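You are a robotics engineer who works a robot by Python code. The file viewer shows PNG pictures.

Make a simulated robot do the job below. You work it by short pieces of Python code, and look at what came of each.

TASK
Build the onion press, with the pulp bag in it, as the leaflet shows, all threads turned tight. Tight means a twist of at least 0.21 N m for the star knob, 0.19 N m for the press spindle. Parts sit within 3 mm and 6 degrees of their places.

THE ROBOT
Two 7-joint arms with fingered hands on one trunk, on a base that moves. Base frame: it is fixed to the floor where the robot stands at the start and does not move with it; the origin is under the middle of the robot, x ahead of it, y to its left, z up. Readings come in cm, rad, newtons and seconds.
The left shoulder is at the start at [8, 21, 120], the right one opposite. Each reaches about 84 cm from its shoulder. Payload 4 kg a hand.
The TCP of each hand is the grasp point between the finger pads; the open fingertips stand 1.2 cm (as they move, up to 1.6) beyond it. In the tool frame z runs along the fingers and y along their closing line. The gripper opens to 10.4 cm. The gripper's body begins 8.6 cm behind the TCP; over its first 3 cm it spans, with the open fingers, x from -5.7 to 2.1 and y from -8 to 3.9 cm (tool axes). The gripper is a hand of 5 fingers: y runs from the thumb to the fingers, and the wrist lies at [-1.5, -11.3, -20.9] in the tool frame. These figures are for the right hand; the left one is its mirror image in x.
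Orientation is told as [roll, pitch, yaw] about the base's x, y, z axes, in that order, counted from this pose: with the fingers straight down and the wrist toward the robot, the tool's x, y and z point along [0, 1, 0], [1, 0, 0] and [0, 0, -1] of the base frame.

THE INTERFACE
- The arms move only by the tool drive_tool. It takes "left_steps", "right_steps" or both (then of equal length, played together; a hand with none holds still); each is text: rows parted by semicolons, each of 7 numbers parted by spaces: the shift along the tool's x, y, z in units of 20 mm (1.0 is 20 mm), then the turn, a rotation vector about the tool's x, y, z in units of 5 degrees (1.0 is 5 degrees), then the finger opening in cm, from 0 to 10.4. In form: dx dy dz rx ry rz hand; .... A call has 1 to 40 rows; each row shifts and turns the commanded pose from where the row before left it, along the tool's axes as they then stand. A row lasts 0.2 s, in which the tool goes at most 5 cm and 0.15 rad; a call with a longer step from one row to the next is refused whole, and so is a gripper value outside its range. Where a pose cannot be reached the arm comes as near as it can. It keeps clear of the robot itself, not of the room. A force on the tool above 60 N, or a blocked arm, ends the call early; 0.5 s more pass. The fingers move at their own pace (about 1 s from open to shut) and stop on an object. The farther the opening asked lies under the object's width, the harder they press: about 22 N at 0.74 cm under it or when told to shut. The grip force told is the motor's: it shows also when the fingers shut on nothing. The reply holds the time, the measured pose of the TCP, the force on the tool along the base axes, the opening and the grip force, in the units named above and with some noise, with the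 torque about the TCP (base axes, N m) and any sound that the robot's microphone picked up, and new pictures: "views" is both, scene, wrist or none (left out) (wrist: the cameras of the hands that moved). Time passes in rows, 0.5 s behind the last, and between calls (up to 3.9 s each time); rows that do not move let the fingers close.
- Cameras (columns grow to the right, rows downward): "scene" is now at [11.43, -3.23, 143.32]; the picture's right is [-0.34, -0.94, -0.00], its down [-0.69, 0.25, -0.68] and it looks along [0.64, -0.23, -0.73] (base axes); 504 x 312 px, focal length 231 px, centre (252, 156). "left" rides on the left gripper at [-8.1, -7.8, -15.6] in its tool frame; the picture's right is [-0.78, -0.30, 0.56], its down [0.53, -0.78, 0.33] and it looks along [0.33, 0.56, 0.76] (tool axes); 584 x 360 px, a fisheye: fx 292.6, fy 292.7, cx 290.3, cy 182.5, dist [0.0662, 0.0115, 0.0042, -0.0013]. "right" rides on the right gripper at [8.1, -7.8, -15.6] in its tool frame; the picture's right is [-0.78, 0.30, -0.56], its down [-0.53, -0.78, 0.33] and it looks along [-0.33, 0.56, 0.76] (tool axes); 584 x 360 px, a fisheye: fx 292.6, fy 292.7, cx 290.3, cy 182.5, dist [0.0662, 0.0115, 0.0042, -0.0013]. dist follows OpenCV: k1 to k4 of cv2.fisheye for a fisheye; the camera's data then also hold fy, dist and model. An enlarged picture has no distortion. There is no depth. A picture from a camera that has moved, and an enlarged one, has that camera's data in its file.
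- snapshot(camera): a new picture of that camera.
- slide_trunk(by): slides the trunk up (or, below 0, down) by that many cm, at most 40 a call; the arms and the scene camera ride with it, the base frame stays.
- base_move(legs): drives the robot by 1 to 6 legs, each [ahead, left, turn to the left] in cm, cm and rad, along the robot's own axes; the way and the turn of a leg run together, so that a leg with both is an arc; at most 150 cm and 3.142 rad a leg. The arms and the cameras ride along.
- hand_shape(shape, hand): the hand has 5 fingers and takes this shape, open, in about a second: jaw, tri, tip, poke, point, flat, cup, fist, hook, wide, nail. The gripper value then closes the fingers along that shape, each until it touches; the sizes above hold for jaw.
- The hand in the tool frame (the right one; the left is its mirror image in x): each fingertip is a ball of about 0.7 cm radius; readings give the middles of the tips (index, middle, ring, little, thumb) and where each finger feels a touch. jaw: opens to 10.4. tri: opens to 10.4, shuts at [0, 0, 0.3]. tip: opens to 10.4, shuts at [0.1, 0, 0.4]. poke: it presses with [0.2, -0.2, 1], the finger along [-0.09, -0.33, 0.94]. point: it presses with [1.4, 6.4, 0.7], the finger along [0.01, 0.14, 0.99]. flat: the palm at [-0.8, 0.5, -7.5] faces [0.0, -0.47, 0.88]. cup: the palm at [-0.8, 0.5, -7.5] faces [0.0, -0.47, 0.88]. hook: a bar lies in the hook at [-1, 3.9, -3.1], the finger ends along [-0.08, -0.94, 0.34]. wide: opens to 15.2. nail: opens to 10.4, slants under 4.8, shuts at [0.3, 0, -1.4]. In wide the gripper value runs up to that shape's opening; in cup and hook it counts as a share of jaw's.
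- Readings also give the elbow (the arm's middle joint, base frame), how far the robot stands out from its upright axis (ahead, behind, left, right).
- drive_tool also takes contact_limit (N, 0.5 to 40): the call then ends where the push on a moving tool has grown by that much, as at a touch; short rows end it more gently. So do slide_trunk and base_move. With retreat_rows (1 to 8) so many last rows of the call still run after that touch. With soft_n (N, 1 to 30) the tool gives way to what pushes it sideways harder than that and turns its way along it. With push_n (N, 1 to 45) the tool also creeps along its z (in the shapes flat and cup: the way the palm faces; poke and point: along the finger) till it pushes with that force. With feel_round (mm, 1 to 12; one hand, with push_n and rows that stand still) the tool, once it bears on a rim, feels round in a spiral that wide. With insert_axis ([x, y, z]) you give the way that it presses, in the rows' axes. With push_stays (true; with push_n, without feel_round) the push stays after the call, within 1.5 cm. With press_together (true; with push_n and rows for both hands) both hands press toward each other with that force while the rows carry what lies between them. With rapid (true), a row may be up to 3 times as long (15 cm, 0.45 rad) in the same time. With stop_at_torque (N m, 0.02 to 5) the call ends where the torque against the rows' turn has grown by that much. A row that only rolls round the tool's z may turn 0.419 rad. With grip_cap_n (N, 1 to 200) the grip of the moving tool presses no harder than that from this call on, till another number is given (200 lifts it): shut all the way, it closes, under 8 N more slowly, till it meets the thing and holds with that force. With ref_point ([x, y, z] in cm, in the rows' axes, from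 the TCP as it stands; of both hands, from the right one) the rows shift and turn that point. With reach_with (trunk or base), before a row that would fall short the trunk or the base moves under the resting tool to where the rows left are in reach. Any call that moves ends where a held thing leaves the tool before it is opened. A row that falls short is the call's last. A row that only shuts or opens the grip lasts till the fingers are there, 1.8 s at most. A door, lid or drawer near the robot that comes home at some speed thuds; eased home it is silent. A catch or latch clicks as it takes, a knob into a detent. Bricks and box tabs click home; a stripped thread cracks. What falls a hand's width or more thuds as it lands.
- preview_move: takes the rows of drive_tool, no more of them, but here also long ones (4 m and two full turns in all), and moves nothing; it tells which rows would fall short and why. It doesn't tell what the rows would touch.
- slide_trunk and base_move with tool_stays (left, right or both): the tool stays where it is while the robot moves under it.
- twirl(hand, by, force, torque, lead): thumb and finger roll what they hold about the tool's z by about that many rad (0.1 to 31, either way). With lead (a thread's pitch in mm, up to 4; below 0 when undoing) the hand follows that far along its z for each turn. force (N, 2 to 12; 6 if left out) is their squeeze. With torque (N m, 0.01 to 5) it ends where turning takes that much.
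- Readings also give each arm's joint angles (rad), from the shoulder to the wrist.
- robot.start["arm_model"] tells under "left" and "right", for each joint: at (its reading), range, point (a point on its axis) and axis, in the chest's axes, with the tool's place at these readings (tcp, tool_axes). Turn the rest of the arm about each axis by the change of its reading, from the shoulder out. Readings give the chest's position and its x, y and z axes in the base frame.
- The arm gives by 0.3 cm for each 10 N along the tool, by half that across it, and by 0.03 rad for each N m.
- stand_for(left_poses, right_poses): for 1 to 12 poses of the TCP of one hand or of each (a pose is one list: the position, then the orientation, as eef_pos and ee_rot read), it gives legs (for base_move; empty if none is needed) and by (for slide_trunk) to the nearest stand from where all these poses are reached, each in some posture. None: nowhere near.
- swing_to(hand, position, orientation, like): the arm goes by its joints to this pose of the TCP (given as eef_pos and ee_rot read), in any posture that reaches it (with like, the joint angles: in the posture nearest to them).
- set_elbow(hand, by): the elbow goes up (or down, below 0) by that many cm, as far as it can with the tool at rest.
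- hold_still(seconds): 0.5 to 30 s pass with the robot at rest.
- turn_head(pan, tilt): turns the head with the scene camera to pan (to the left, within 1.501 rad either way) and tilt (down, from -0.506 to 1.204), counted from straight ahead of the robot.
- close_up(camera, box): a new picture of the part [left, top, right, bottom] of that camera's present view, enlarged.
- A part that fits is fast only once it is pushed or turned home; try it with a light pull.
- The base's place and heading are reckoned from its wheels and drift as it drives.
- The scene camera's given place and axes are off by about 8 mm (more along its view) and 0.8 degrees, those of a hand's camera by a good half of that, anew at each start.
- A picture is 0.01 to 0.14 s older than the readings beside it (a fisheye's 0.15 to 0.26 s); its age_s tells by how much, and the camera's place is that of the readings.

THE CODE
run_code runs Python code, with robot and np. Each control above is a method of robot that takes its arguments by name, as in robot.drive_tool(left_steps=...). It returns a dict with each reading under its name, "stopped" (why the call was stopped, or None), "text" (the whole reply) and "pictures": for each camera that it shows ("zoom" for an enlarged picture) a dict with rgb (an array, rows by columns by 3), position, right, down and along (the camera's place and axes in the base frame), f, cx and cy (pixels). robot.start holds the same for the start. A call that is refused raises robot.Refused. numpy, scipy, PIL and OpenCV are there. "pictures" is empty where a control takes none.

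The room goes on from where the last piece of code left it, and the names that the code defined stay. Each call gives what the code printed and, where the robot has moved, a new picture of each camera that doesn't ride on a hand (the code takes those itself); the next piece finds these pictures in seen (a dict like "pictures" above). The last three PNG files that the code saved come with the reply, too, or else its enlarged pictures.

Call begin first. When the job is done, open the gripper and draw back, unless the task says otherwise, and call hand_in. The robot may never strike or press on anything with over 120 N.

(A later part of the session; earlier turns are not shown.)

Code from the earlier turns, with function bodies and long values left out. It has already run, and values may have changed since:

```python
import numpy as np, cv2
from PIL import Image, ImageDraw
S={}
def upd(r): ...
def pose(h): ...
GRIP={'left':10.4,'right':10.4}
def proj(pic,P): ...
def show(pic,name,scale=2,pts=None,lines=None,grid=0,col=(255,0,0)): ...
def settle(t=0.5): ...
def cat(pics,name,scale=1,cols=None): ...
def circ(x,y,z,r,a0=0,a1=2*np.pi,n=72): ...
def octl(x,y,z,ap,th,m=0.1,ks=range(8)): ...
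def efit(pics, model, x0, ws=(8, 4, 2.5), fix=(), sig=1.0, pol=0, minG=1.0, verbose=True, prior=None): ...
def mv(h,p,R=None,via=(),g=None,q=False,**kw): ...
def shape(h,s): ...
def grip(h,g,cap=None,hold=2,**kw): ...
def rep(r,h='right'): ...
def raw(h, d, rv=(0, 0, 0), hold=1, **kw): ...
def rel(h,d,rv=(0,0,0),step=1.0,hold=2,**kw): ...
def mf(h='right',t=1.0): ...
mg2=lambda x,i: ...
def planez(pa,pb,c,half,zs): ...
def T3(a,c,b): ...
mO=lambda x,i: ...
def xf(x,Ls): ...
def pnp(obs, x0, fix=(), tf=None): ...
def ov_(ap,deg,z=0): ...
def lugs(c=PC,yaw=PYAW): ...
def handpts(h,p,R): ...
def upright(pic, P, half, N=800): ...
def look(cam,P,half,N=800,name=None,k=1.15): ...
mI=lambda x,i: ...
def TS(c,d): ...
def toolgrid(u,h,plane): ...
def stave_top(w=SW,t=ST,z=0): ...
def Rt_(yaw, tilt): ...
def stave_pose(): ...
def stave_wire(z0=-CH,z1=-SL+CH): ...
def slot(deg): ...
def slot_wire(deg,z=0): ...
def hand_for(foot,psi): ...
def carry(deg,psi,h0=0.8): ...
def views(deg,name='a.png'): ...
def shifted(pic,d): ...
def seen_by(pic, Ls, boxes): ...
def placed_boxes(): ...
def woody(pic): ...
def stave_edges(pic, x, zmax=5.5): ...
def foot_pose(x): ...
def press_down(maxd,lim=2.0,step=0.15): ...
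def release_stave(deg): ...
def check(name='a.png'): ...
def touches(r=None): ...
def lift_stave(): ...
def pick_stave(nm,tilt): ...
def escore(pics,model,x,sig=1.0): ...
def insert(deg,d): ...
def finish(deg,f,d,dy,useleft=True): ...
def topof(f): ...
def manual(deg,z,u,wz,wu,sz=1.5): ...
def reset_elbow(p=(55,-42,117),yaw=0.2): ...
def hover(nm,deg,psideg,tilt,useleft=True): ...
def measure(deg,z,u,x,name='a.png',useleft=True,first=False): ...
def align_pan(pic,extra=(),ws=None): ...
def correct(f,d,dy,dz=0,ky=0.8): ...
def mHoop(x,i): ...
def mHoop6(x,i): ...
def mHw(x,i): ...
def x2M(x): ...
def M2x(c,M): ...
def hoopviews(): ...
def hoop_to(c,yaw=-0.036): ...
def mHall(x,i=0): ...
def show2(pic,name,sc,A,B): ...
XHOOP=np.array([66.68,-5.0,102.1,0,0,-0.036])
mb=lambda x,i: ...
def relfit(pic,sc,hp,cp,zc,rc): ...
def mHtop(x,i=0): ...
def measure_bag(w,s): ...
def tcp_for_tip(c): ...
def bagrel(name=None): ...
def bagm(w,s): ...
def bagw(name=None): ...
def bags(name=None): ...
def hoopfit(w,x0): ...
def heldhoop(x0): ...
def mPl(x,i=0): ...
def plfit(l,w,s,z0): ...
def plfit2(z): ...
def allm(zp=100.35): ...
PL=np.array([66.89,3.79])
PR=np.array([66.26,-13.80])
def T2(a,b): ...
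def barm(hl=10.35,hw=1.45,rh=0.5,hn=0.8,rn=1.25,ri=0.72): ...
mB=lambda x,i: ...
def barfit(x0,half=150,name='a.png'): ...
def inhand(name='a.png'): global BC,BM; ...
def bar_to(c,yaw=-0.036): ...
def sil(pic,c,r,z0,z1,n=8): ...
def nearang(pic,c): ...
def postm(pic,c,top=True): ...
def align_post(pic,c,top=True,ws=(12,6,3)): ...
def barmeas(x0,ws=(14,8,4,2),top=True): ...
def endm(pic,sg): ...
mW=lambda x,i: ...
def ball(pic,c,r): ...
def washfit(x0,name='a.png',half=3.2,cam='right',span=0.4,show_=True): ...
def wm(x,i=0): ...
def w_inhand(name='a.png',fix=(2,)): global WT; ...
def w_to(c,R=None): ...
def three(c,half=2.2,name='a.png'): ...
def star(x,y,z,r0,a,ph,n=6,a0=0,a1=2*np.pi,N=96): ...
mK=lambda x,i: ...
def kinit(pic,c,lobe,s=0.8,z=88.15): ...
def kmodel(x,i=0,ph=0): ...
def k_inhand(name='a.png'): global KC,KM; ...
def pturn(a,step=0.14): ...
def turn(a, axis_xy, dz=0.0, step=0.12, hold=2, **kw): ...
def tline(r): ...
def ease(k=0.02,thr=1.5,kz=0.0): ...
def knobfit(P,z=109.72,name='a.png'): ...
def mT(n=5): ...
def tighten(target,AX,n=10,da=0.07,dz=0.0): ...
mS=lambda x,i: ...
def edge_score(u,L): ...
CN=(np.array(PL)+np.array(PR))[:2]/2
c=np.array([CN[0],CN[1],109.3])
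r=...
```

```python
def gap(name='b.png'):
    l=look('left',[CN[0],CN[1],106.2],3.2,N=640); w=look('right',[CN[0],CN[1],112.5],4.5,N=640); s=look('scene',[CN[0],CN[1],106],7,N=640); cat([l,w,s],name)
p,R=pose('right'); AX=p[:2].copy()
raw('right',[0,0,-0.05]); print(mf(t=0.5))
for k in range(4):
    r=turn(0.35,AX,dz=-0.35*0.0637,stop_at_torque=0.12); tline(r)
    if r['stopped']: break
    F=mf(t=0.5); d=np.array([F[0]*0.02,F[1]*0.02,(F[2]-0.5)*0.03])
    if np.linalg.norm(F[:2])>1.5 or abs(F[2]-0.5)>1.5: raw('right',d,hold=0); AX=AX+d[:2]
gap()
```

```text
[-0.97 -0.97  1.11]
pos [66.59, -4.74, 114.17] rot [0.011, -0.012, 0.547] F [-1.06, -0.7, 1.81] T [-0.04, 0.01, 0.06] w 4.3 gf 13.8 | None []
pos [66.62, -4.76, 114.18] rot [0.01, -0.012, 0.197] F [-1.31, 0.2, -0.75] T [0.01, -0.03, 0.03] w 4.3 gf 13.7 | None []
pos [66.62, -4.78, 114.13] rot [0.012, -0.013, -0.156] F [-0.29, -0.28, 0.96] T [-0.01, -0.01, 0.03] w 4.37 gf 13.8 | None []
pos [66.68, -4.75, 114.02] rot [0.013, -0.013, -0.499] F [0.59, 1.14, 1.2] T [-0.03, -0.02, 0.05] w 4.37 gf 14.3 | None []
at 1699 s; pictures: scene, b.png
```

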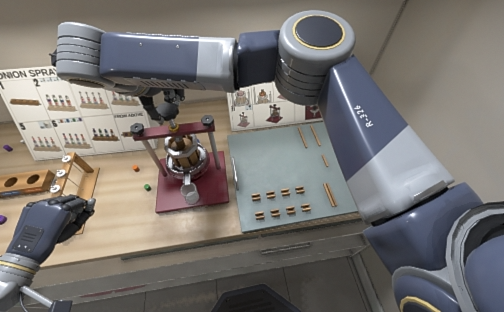

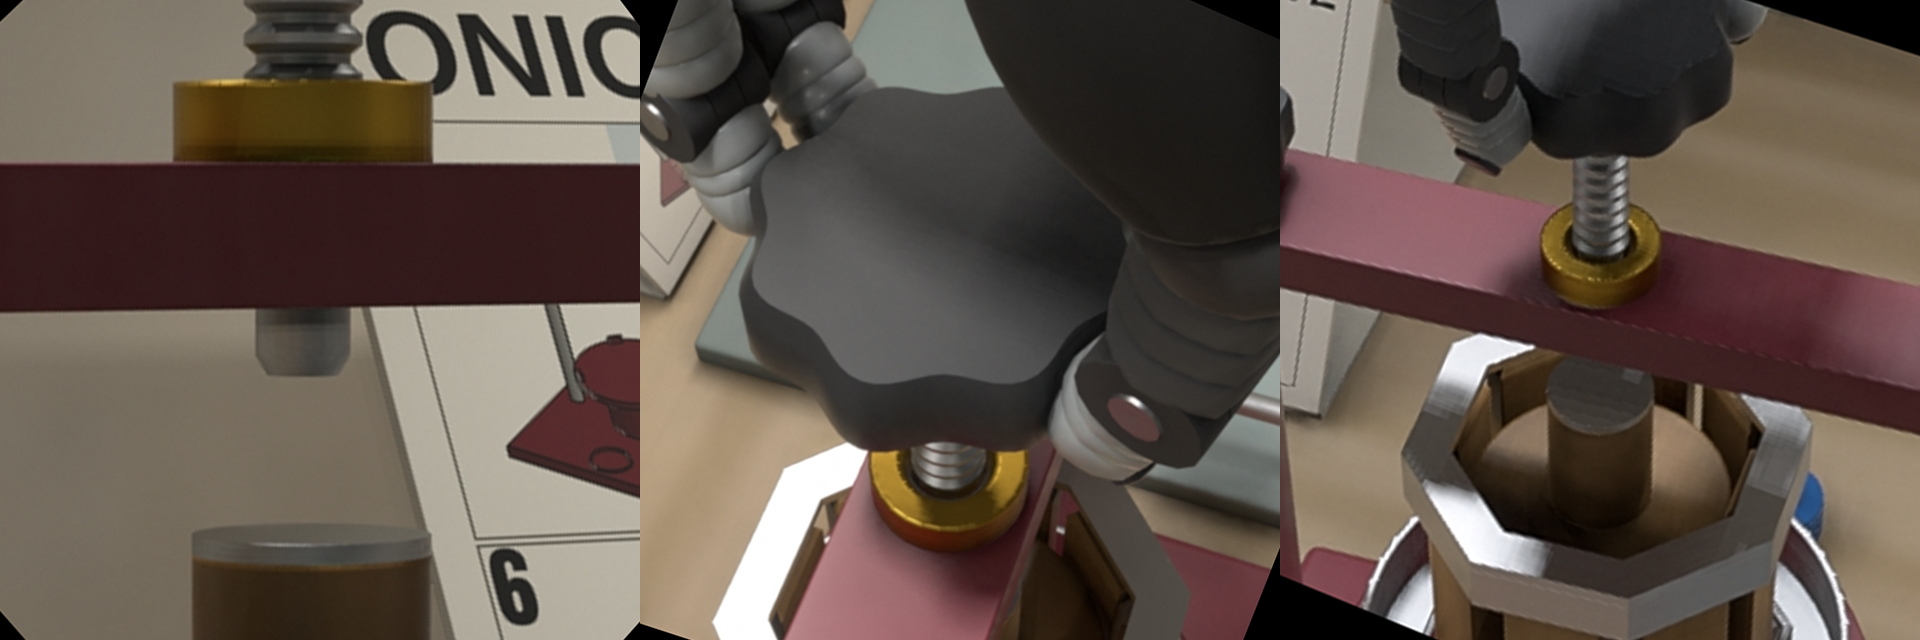

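```python
zc=pose('right')[0][2]
grip('right',7.0,cap=200)
mv('right',[CN[0]+0.05,CN[1]+0.12,zc+0.05],0.7,step=0.5)
shape('right','tip'); grip('right',6.2)
mv('right',[CN[0]+0.05,CN[1]+0.12,zc-0.05],0.7,step=0.5)
lb=look('left',[CN[0],CN[1],110],7,N=800,name='a.png')
r=upd(robot.twirl(hand='right',by=4.0,force=5,torque=0.1,lead=4)); rep(r); GRIP['right']=r['right_width']
gap(); lb=look('left',[CN[0],CN[1],110],7,N=800,name='c.png')
```

```text
right_eef_pos: [66.69, -4.77, 113.98] | right_ee_rot: [0.011, -0.013, -0.501] | right_contact_force: [-0.2, 1.1, 0.2] | right_mean force: [0.16, 0.41, 0.17] | right_torque: [-0.02, 0.0, 0.01] | right_width: 6.91 | right_grip_force: 0.0 | right_fingertips: [[0.87, 4.19, 0.4], [-0.83, 4.17, 0.47], [-2.52, -0.75, -5.56], [-3.57, -0.82, -6.24], [-0.02, -4.32, 0.34]]
right at [66.59, -4.93, 114.01] [-0.001, -0.003, 0.703] err [-0.035 -0.045 -0.07 ] elbow [48.98, -41.79, 132.52] q [0.136, 1.667, -1.501, 1.314, 1.323, -1.093, 0.545] w 6.91 gf 0.1
right_eef_pos: [66.59, -4.87, 113.92] | right_ee_rot: [-0.001, -0.003, 0.703] | right_contact_force: [0.7, 0.4, -0.3] | right_mean force: [-0.02, 0.2, 0.06] | right_torque: [0.03, -0.02, 0.03] | right_width: 6.35 | right_grip_force: 0.0 | right_fingertips: [[-0.11, 3.76, 0.36], [-0.89, -0.31, -4.67], [-2.52, -0.63, -5.5], [-3.57, -0.82, -6.24], [0.03, -3.89, 0.33]]
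right at [66.58, -4.89, 113.94] [-0.001, -0.003, 0.703] err [-0.045 -0.005 -0.04 ] elbow [49.12, -42.14, 132.62] q [0.136, 1.667, -1.501, 1.314, 1.323, -1.093, 0.545] w 6.35 gf 0.1
right_eef_pos: [66.59, -4.92, 113.81] | right_ee_rot: [0.005, 0.005, 0.703] | right_contact_force: [0.5, 0.0, 0.1] | right_mean force: [0.51, 0.44, -0.06] | right_torque: [0.01, 0.02, -0.01] | right_width: 4.4 | right_grip_force: 0.1 | right_fingertips: [[1.22, 3.2, 0.46], [-0.86, -0.3, -4.79], [-2.54, -0.71, -5.6], [-3.66, -0.74, -6.41], [-1.12, -3.1, 0.31]] | fingers rolled: 3.997 | strokes: 8
at 1726 s; pictures: scene, a.png, b.png, c.png
```

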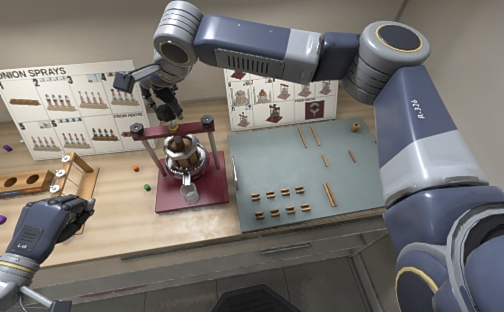

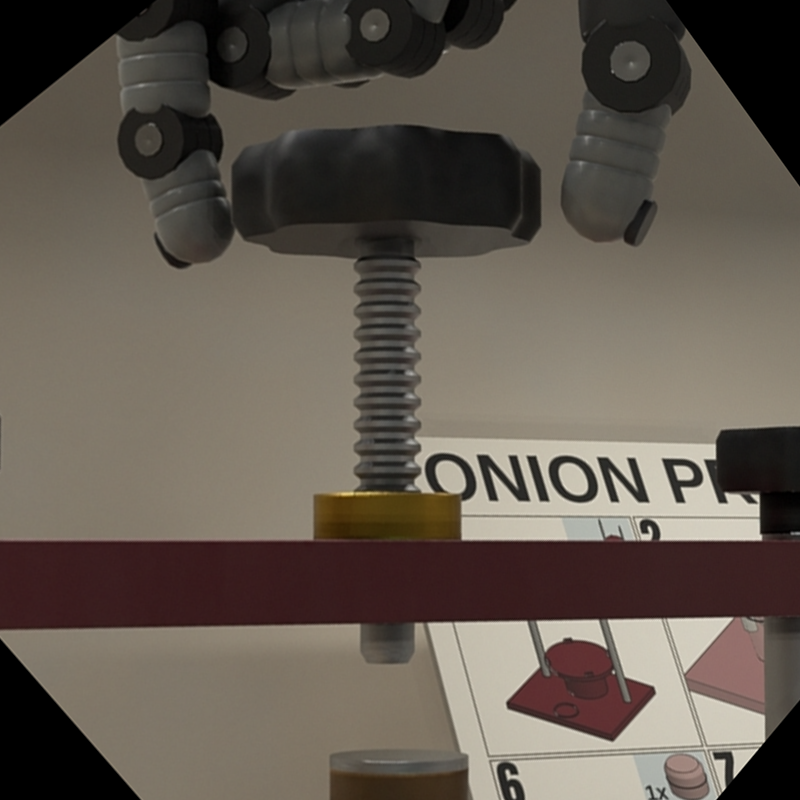

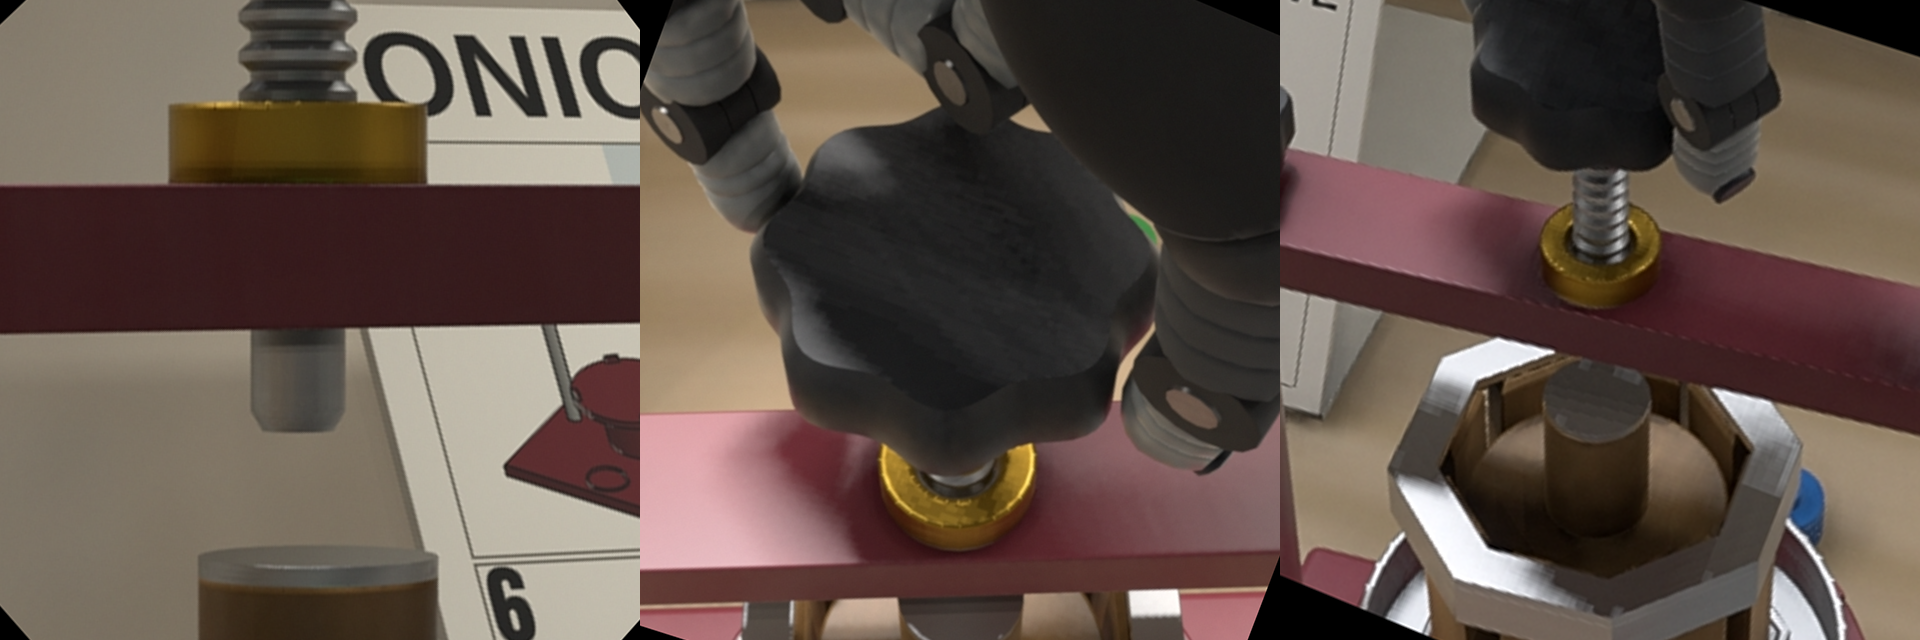

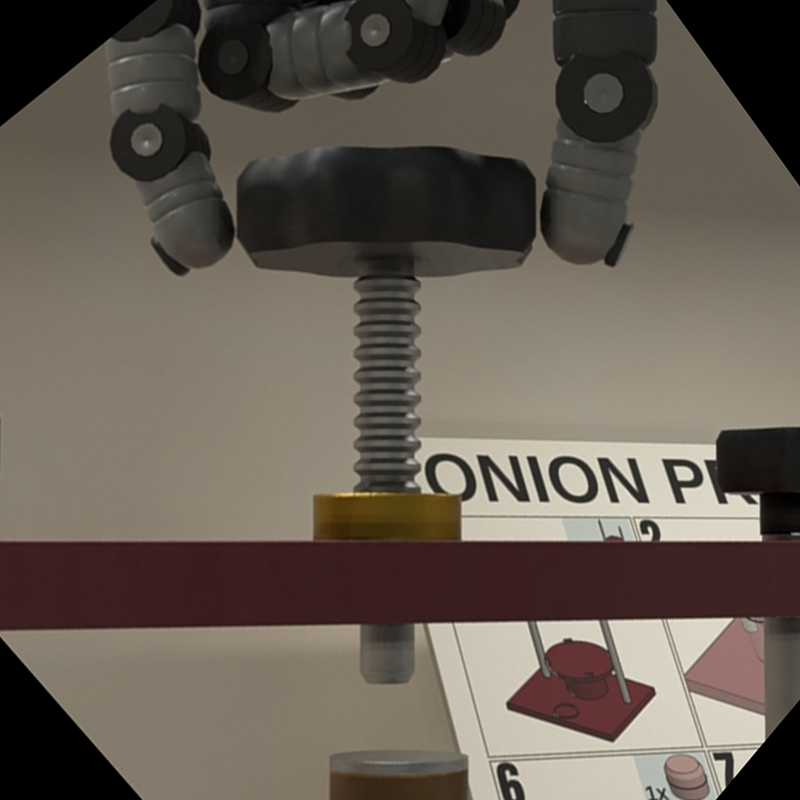

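```python
cb=np.array([CN[0],CN[1],97.0])
sA=look('scene',cb,10,N=900); lA=look('left',cb,10,N=900)
settle(3.0)
sB=look('scene',cb,10,N=900); lB=look('left',cb,10,N=900)
cat([sA,sB],'a.png'); cat([lA,lB],'b.png')
print(S['text'])
```

```text
time_s: 1729.1
left_eef_pos: [50.79, 14.99, 104.95]
left_ee_rot: [0.298, -0.8, -0.598]
left_contact_force: [0.3, 0.8, -0.5]
left_mean force: [0.1, -0.04, -0.26]
left_torque: [-0.02, 0.03, 0.02]
left_width: 0.02
left_grip_force: 0.0
left_shape: fist
left_fingertips: [[-0.49, -0.64, -5.67], [0.89, -0.65, -5.7], [2.54, -1.09, -6.23], [3.68, -0.99, -6.66], [-1.99, 1.72, -2.0]]
left_joint angles: [1.466, -0.227, -0.33, 2.066, 1.388, -1.555, -1.496]
left_elbow: [18.13, -2.25, 101.0]
right_eef_pos: [66.59, -4.91, 113.81]
right_ee_rot: [0.005, 0.005, 0.703]
right_contact_force: [0.9, 0.4, -0.8]
right_mean force: [0.18, -0.07, 0.04]
right_torque: [0.0, -0.01, -0.02]
right_width: 5.57
right_grip_force: 0.1
right_shape: tip
right_fingertips: [[-0.01, 3.52, 0.36], [-0.89, -0.4, -4.75], [-2.54, -0.71, -5.6], [-3.56, -0.84, -6.14], [-0.05, -3.58, 0.27]]
right_joint angles: [0.134, 1.66, -1.499, 1.307, 1.328, -1.094, 0.539]
right_elbow: [49.06, -41.85, 132.27]
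trunk travel left (down, up): [-67.4, 16.6]
robot x, y, heading: [11.6, -14.78, -0.005]
stands out: [60.6, 27.0, 44.0, 33.2]
chest position: [12.09, -14.69, 129.71]
chest axes: [[1.0, 0.0004, -0.0023], [-0.0004, 1.0, -0.0005], [0.0023, 0.0005, 1.0]]
head pan, tilt: [-0.201, 0.951]
at 1729 s; pictures: scene, a.png, b.png
```

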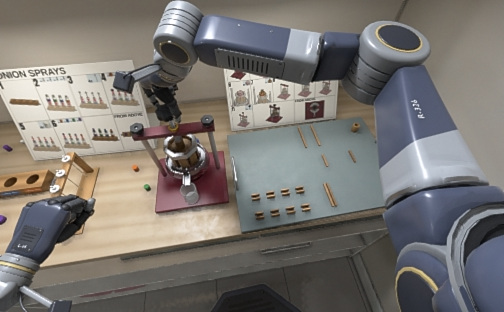

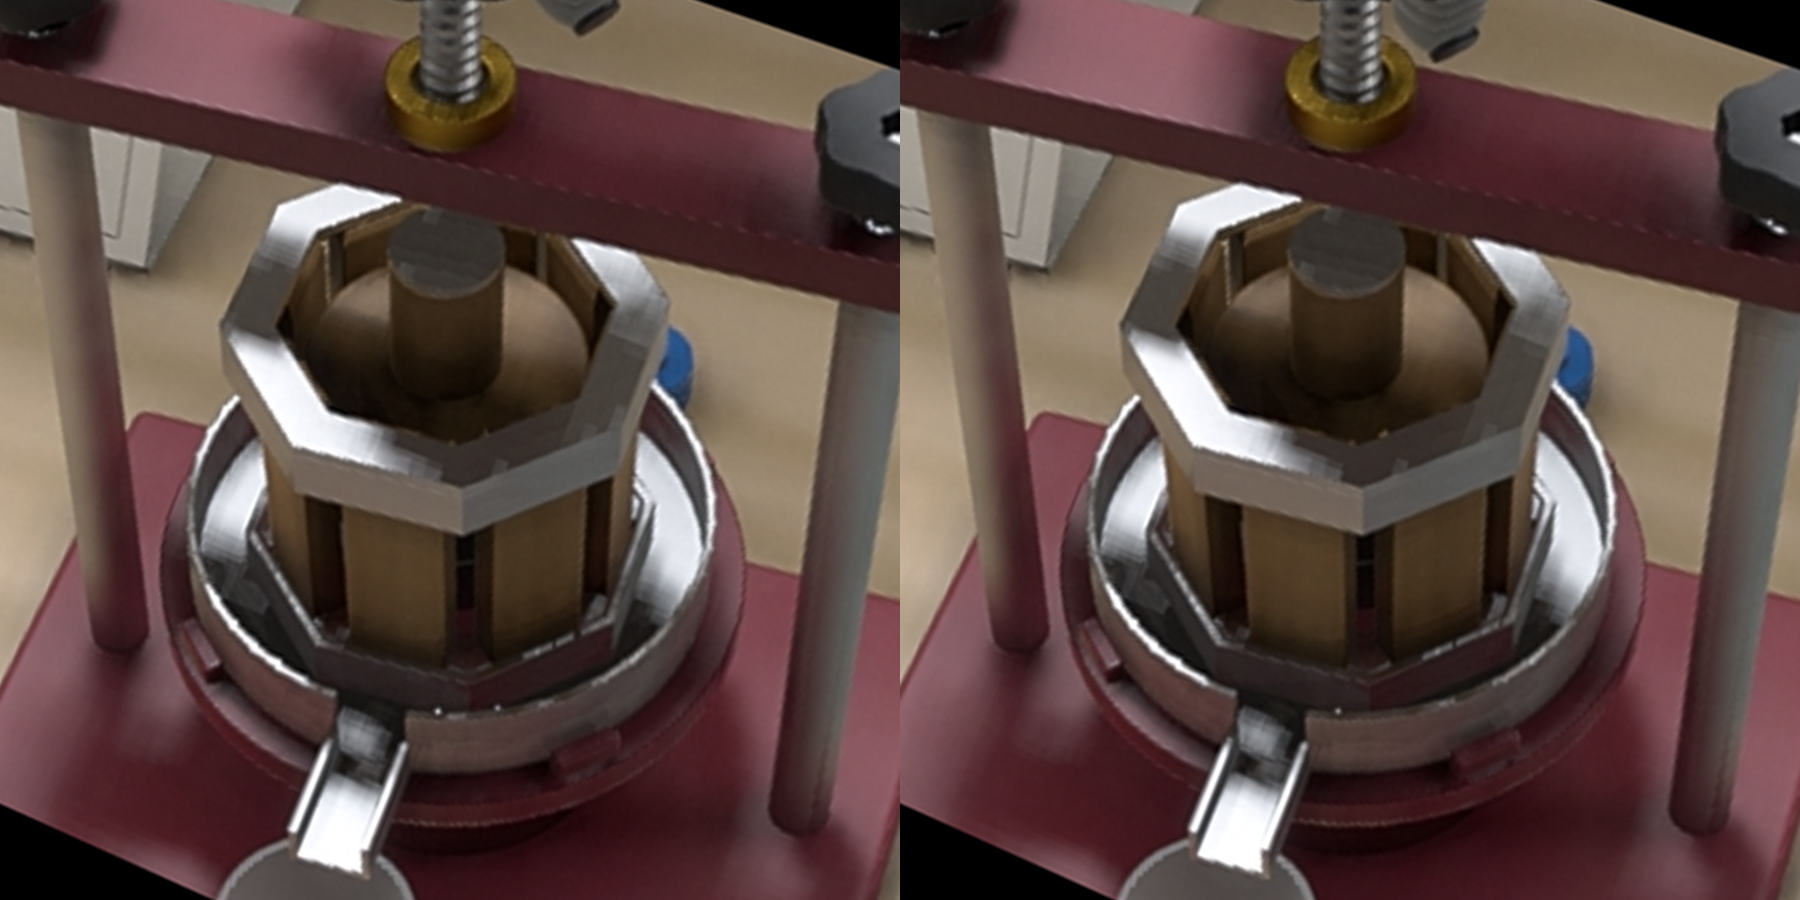

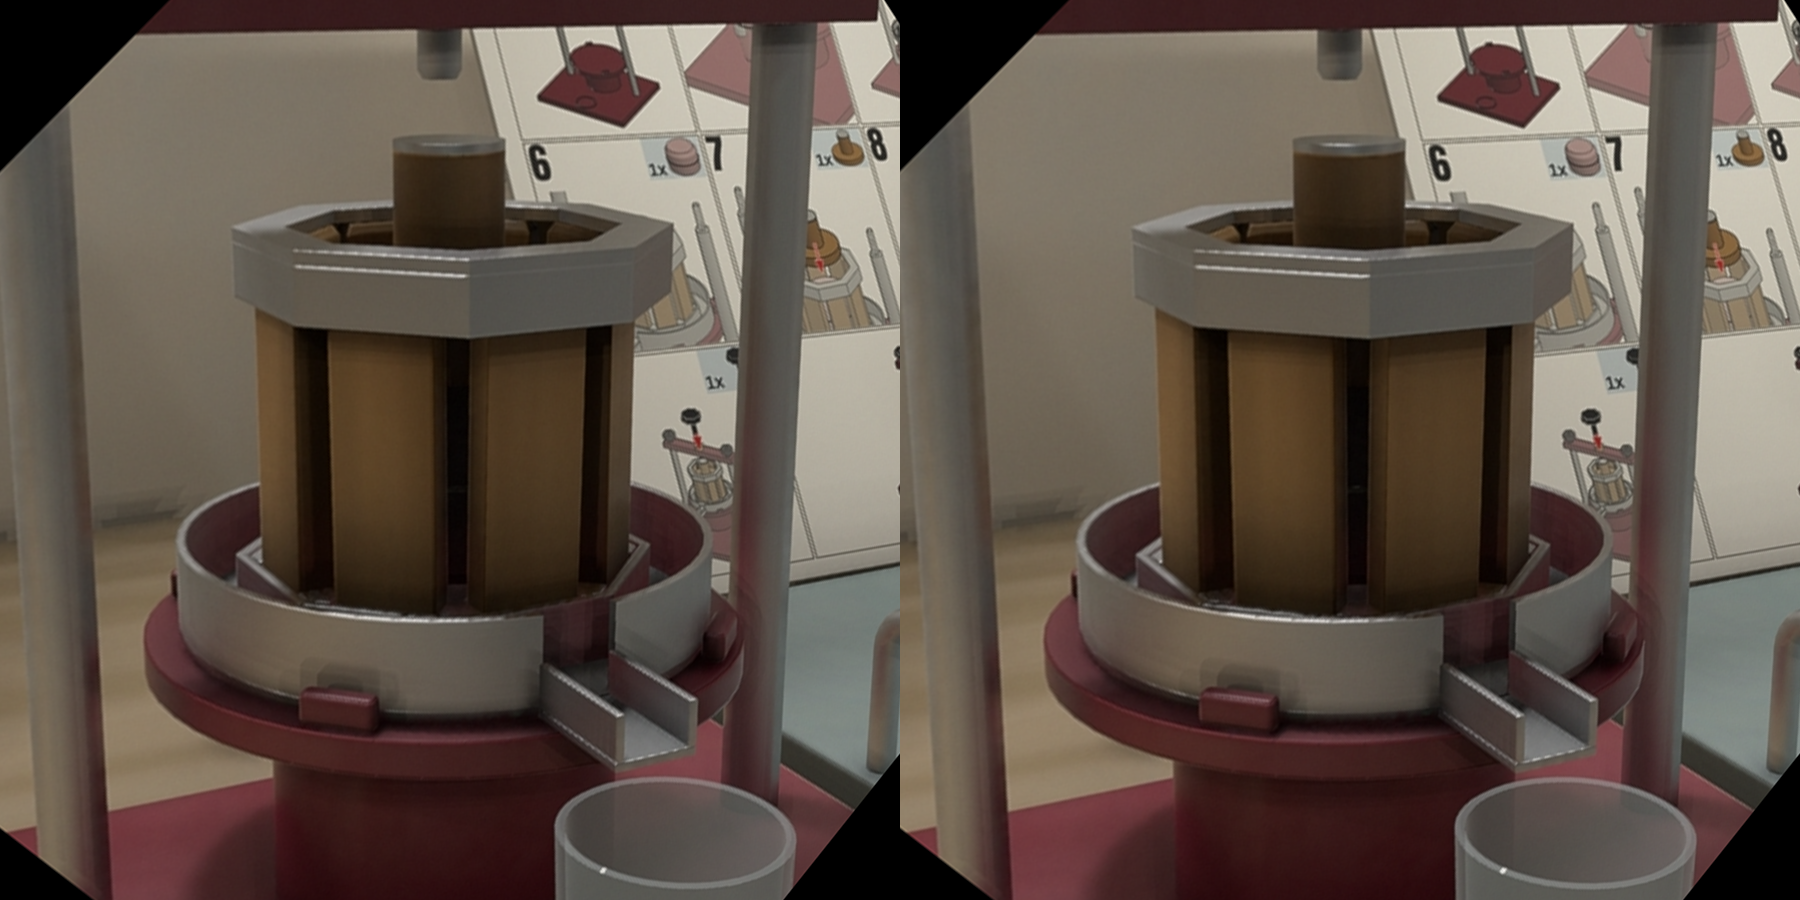

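```python
grip('right',7.5,cap=200)
mv('right',[CN[0],CN[1],118.0],0.7,step=1.0)
grip('right',1.0)
mv('right',[57,-6,112],0.7,via=[([58,-6,118],0.7)],step=2.0); settle()
cb=np.array([CN[0],CN[1],98.0])
vF=look('right',cb,9,N=950)
mv('right',[59,3,112],-0.5,step=2.0); settle()
vL=look('right',cb,9,N=950)
print(vF['position'],vL['position'])
cat([vF,vL],'a.png')
```

```text
right_eef_pos: [66.59, -4.92, 113.81] | right_ee_rot: [0.005, 0.005, 0.703] | right_contact_force: [-0.7, -0.9, 0.2] | right_mean force: [-0.01, -0.01, -0.31] | right_torque: [-0.01, -0.01, 0.03] | right_width: 7.84 | right_grip_force: 0.0 | right_fingertips: [[0.03, 4.43, 0.51], [-0.89, -0.4, -4.75], [-2.54, -0.71, -5.6], [-3.56, -0.84, -6.14], [-0.05, -4.5, 0.33]]
right at [66.6, -5.01, 117.93] [0.002, 0.003, 0.704] err [ 0.025 -0.005 -0.07 ] elbow [48.89, -41.3, 134.3] q [0.126, 1.731, -1.445, 1.276, 1.388, -1.161, 0.506] w 7.84 gf 0.2
right_eef_pos: [66.6, -5.01, 117.95] | right_ee_rot: [0.0, 0.003, 0.704] | right_contact_force: [0.3, 0.1, 0.3] | right_mean force: [-0.2, 0.08, -0.06] | right_torque: [0.01, -0.01, 0.0] | right_width: 0.93 | right_grip_force: 0.1 | right_fingertips: [[0.11, 1.21, 0.38], [-0.87, -0.38, -4.71], [-2.53, -0.68, -5.46], [-3.56, -0.84, -6.14], [0.02, -1.36, 0.28]]
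right at [56.98, -6.04, 112.05] [-0.002, -0.003, 0.702] err [-0.02 -0.04  0.05] elbow [48.27, -44.47, 132.89] q [0.229, 1.669, -1.55, 1.712, 1.178, -1.134, 0.892] w 1.0 gf 0.0
right at [58.93, 3.06, 112.01] [0.002, -0.002, -0.5] err [-0.07  0.06  0.01] elbow [46.73, -23.15, 133.22] q [-0.508, 1.676, -1.642, 0.958, 1.086, -1.803, 1.89] w 1.0 gf 0.0
[ 45.394  -5.203 127.529] [ 55.504  14.051 127.36 ]
at 1742 s; pictures: scene, a.png
```

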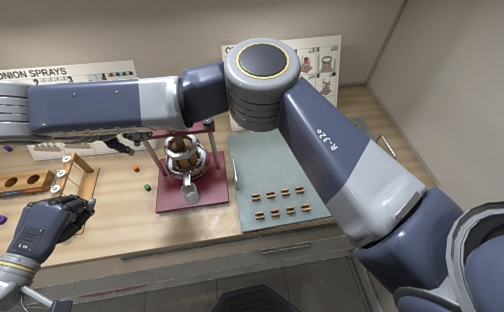

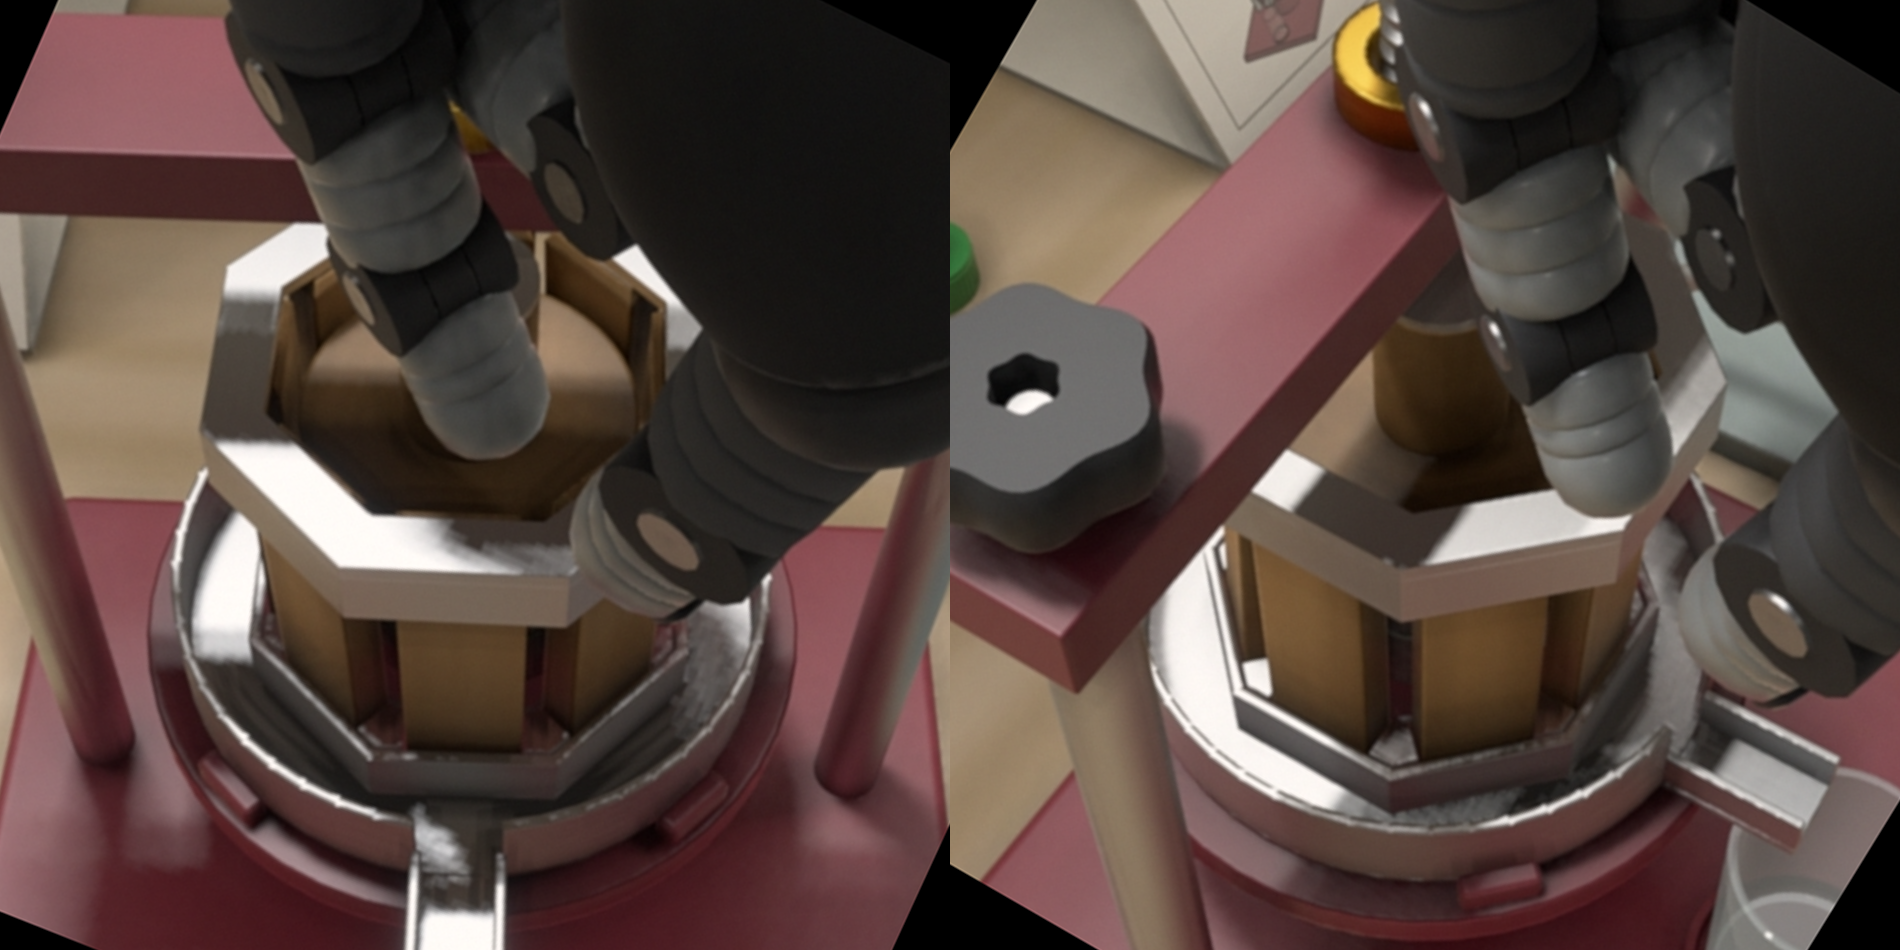

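```python
mv('right',[59,3,113],-0.5,step=1.0); grip('right',9.5); settle()
vL=look('right',cb,9,N=950)
mv('right',[56.5,-5,113],0.8,via=[([55.5,0,113],0.1)],step=2.0); settle()
vF=look('right',cb,9,N=950); vS=look('scene',cb,9,N=950); vE=look('left',cb,9,N=950)
print(XHOOP)
cat([vF,vL],'a.png'); cat([vS,vE],'b.png')
```

```text
right at [59.01, 3.01, 112.99] [-0.001, 0.0, -0.5] err [ 0.01  0.01 -0.01] elbow [46.92, -23.0, 133.71] q [-0.51, 1.695, -1.637, 0.951, 1.098, -1.817, 1.876] w 1.0 gf 0.2
right_eef_pos: [59.02, 2.99, 112.98] | right_ee_rot: [-0.001, 0.0, -0.502] | right_contact_force: [-0.1, -0.6, -0.1] | right_mean force: [-0.07, 0.11, -0.1] | right_torque: [0.0, 0.02, -0.01] | right_width: 9.18 | right_grip_force: 0.0 | right_fingertips: [[0.02, 5.43, 0.35], [-0.87, -0.38, -4.71], [-2.53, -0.68, -5.46], [-3.66, -0.78, -6.18], [-0.04, -5.59, 0.33]]
right at [56.65, -4.87, 112.77] [0.002, 0.002, 0.796] err [ 0.15  0.13 -0.23] elbow [48.36, -44.38, 132.44] q [0.218, 1.669, -1.504, 1.682, 1.246, -1.131, 0.761] w 9.18 gf 0.0
[ 66.68   -5.    102.1     0.      0.     -0.036]
at 1752 s; pictures: scene, a.png, b.png
```

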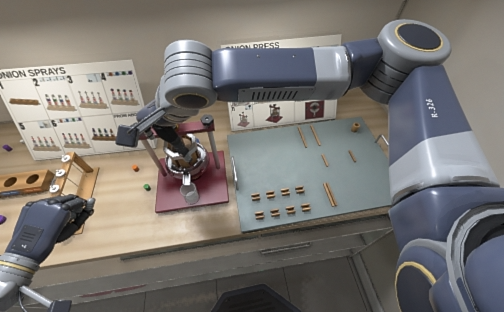

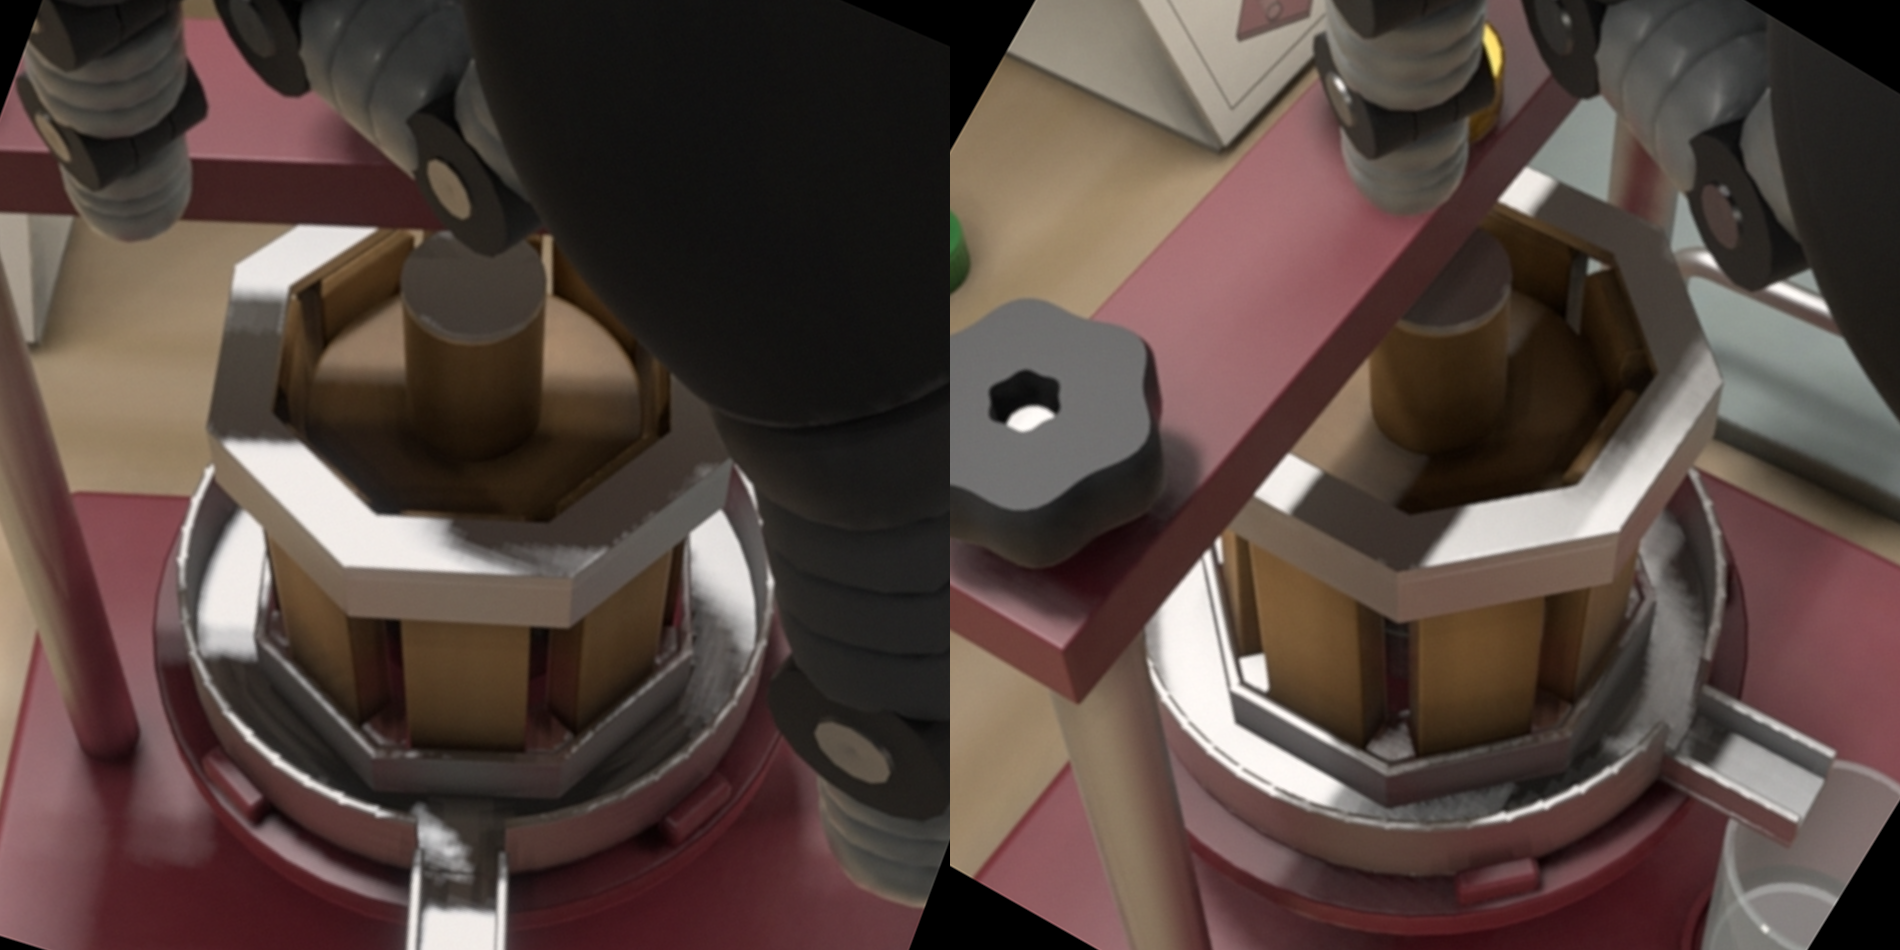

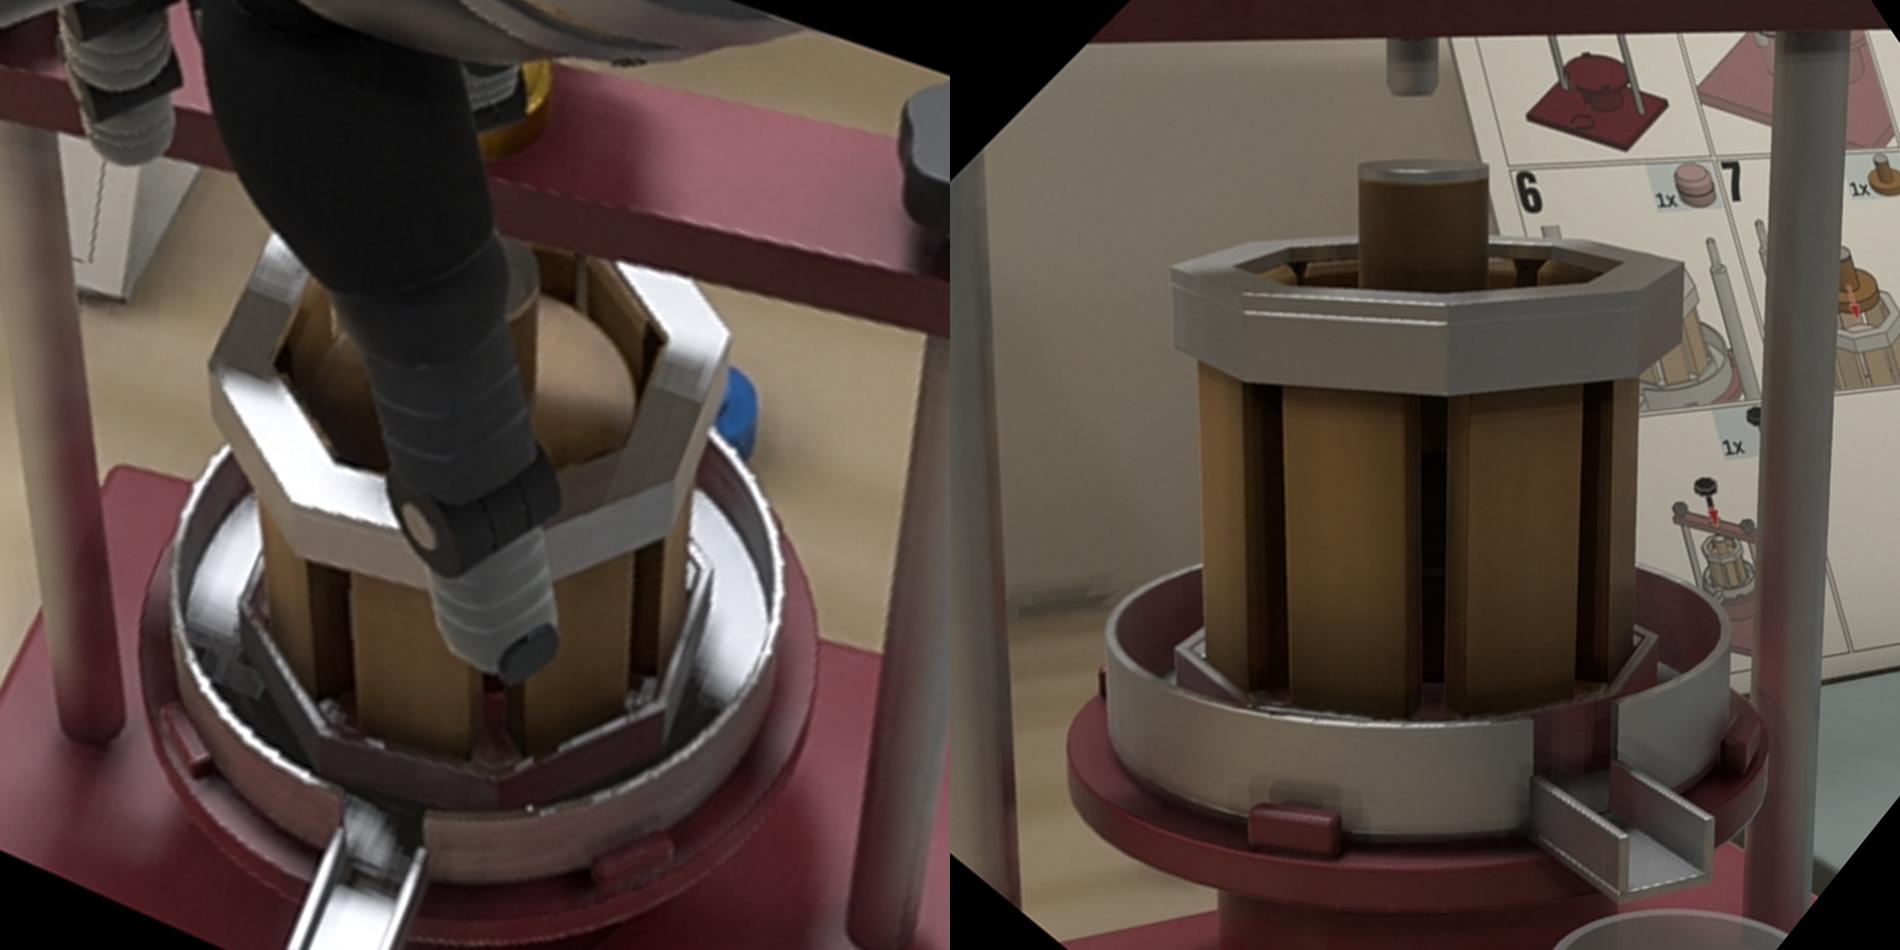

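```python
def vis(L,pic,boxes):
    # split polyline into parts that lie in none of the masked boxes
    uv=proj(pic,L); ok=np.ones(len(L),bool)
    for (a,b,c_,d) in boxes: ok&=~((uv[:,0]>a)&(uv[:,0]<c_)&(uv[:,1]>b)&(uv[:,1]<d))
    return ok
def meas(pic,hoop0=(66.2,-4.95),cap0=(66.35,-4.97),name=None,plat=None,verbose=True):
    a=nearang(pic,[66.6,-5.0]); low=pic['position'][2]<115
    arcs=plat or ([(a+0.9,a+1.5),(a-1.6,a-0.2)] if low else [(a+0.6,a+1.9),(a-1.9,a-0.6)])
    mp=lambda x,i:[circ(x[0],x[1],93.05,6.73,*t,n=24) for t in arcs]
    xp=efit([pic],mp,[66.6,-5.0],ws=(10,6,3,2),verbose=False)
    mh=lambda x,i:octl(x[0],x[1],102.1,4.38,x[2])+octl(x[0],x[1],102.1,3.365,x[2])
    best=None
    for dx in (-0.25,0,0.25,0.5):
      for dy in (-0.15,0.15):
        xh=efit([pic],mh,[hoop0[0]+dx,hoop0[1]+dy,-0.036],ws=(10,6,3,2),verbose=False); sc=edge_score(pic,np.vstack(mh(xh,0)))
        if best is None or sc>best[0]: best=(sc,xh)
    xh=best[1]
    mc=lambda x,i:[circ(x[0],x[1],103.85,1.2)]+sil(pic,x,1.2,102.2,103.5,8)
    best=None
    for dx in (-0.2,0,0.2):
      for dy in (-0.1,0.1):
        xc=efit([pic],mc,[cap0[0]+dx,cap0[1]+dy],ws=(10,6,3,2),verbose=False); sc=edge_score(pic,np.vstack(mc(xc,0)))
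        if best is None or sc>best[0]: best=(sc,xc)
    xc=best[1]
    rt=pic['right'][:2]
    if verbose: print('plat',xp,'hoop',xh[:2]-xp,'yaw %.3f'%xh[2],'cap',xc-xp,'| right',rt,'hoop.r %.2f cap.r %.2f'%((xh[:2]-xp)@rt,(xc-xp)@rt))
    return np.array(show(pic,name,1,lines=mp(xp,0)+mh(xh,0)+mc(xc,0)))
ims=[meas(p_) for p_ in (vF,vL,sB,vE)]
Image.fromarray(np.hstack(ims[:2])).save('a.png'); Image.fromarray(np.hstack([np.pad(ims[2],((0,50),(0,50),(0,0))),ims[3]])).save('b.png')
```

```text
plat [66.647 -4.984] hoop [-0.502 -0.032] yaw -0.043 cap [-0.27  -0.006] | right [ 0.018 -1.   ] hoop.r 0.02 cap.r 0.00
plat [66.582 -5.048] hoop [-0.438  0.016] yaw -0.042 cap [-0.231 -0.02 ] | right [-0.866 -0.499] hoop.r 0.37 cap.r 0.21
plat [66.575 -5.042] hoop [-0.469  0.003] yaw -0.045 cap [-0.459 -0.012] | right [ 0.271 -0.963] hoop.r -0.13 cap.r -0.11
plat [66.543 -4.834] hoop [-0.538  0.064] yaw -0.043 cap [-0.144 -0.054] | right [-0.479 -0.878] hoop.r 0.20 cap.r 0.12
at 1752 s; pictures: a.png, b.png
```

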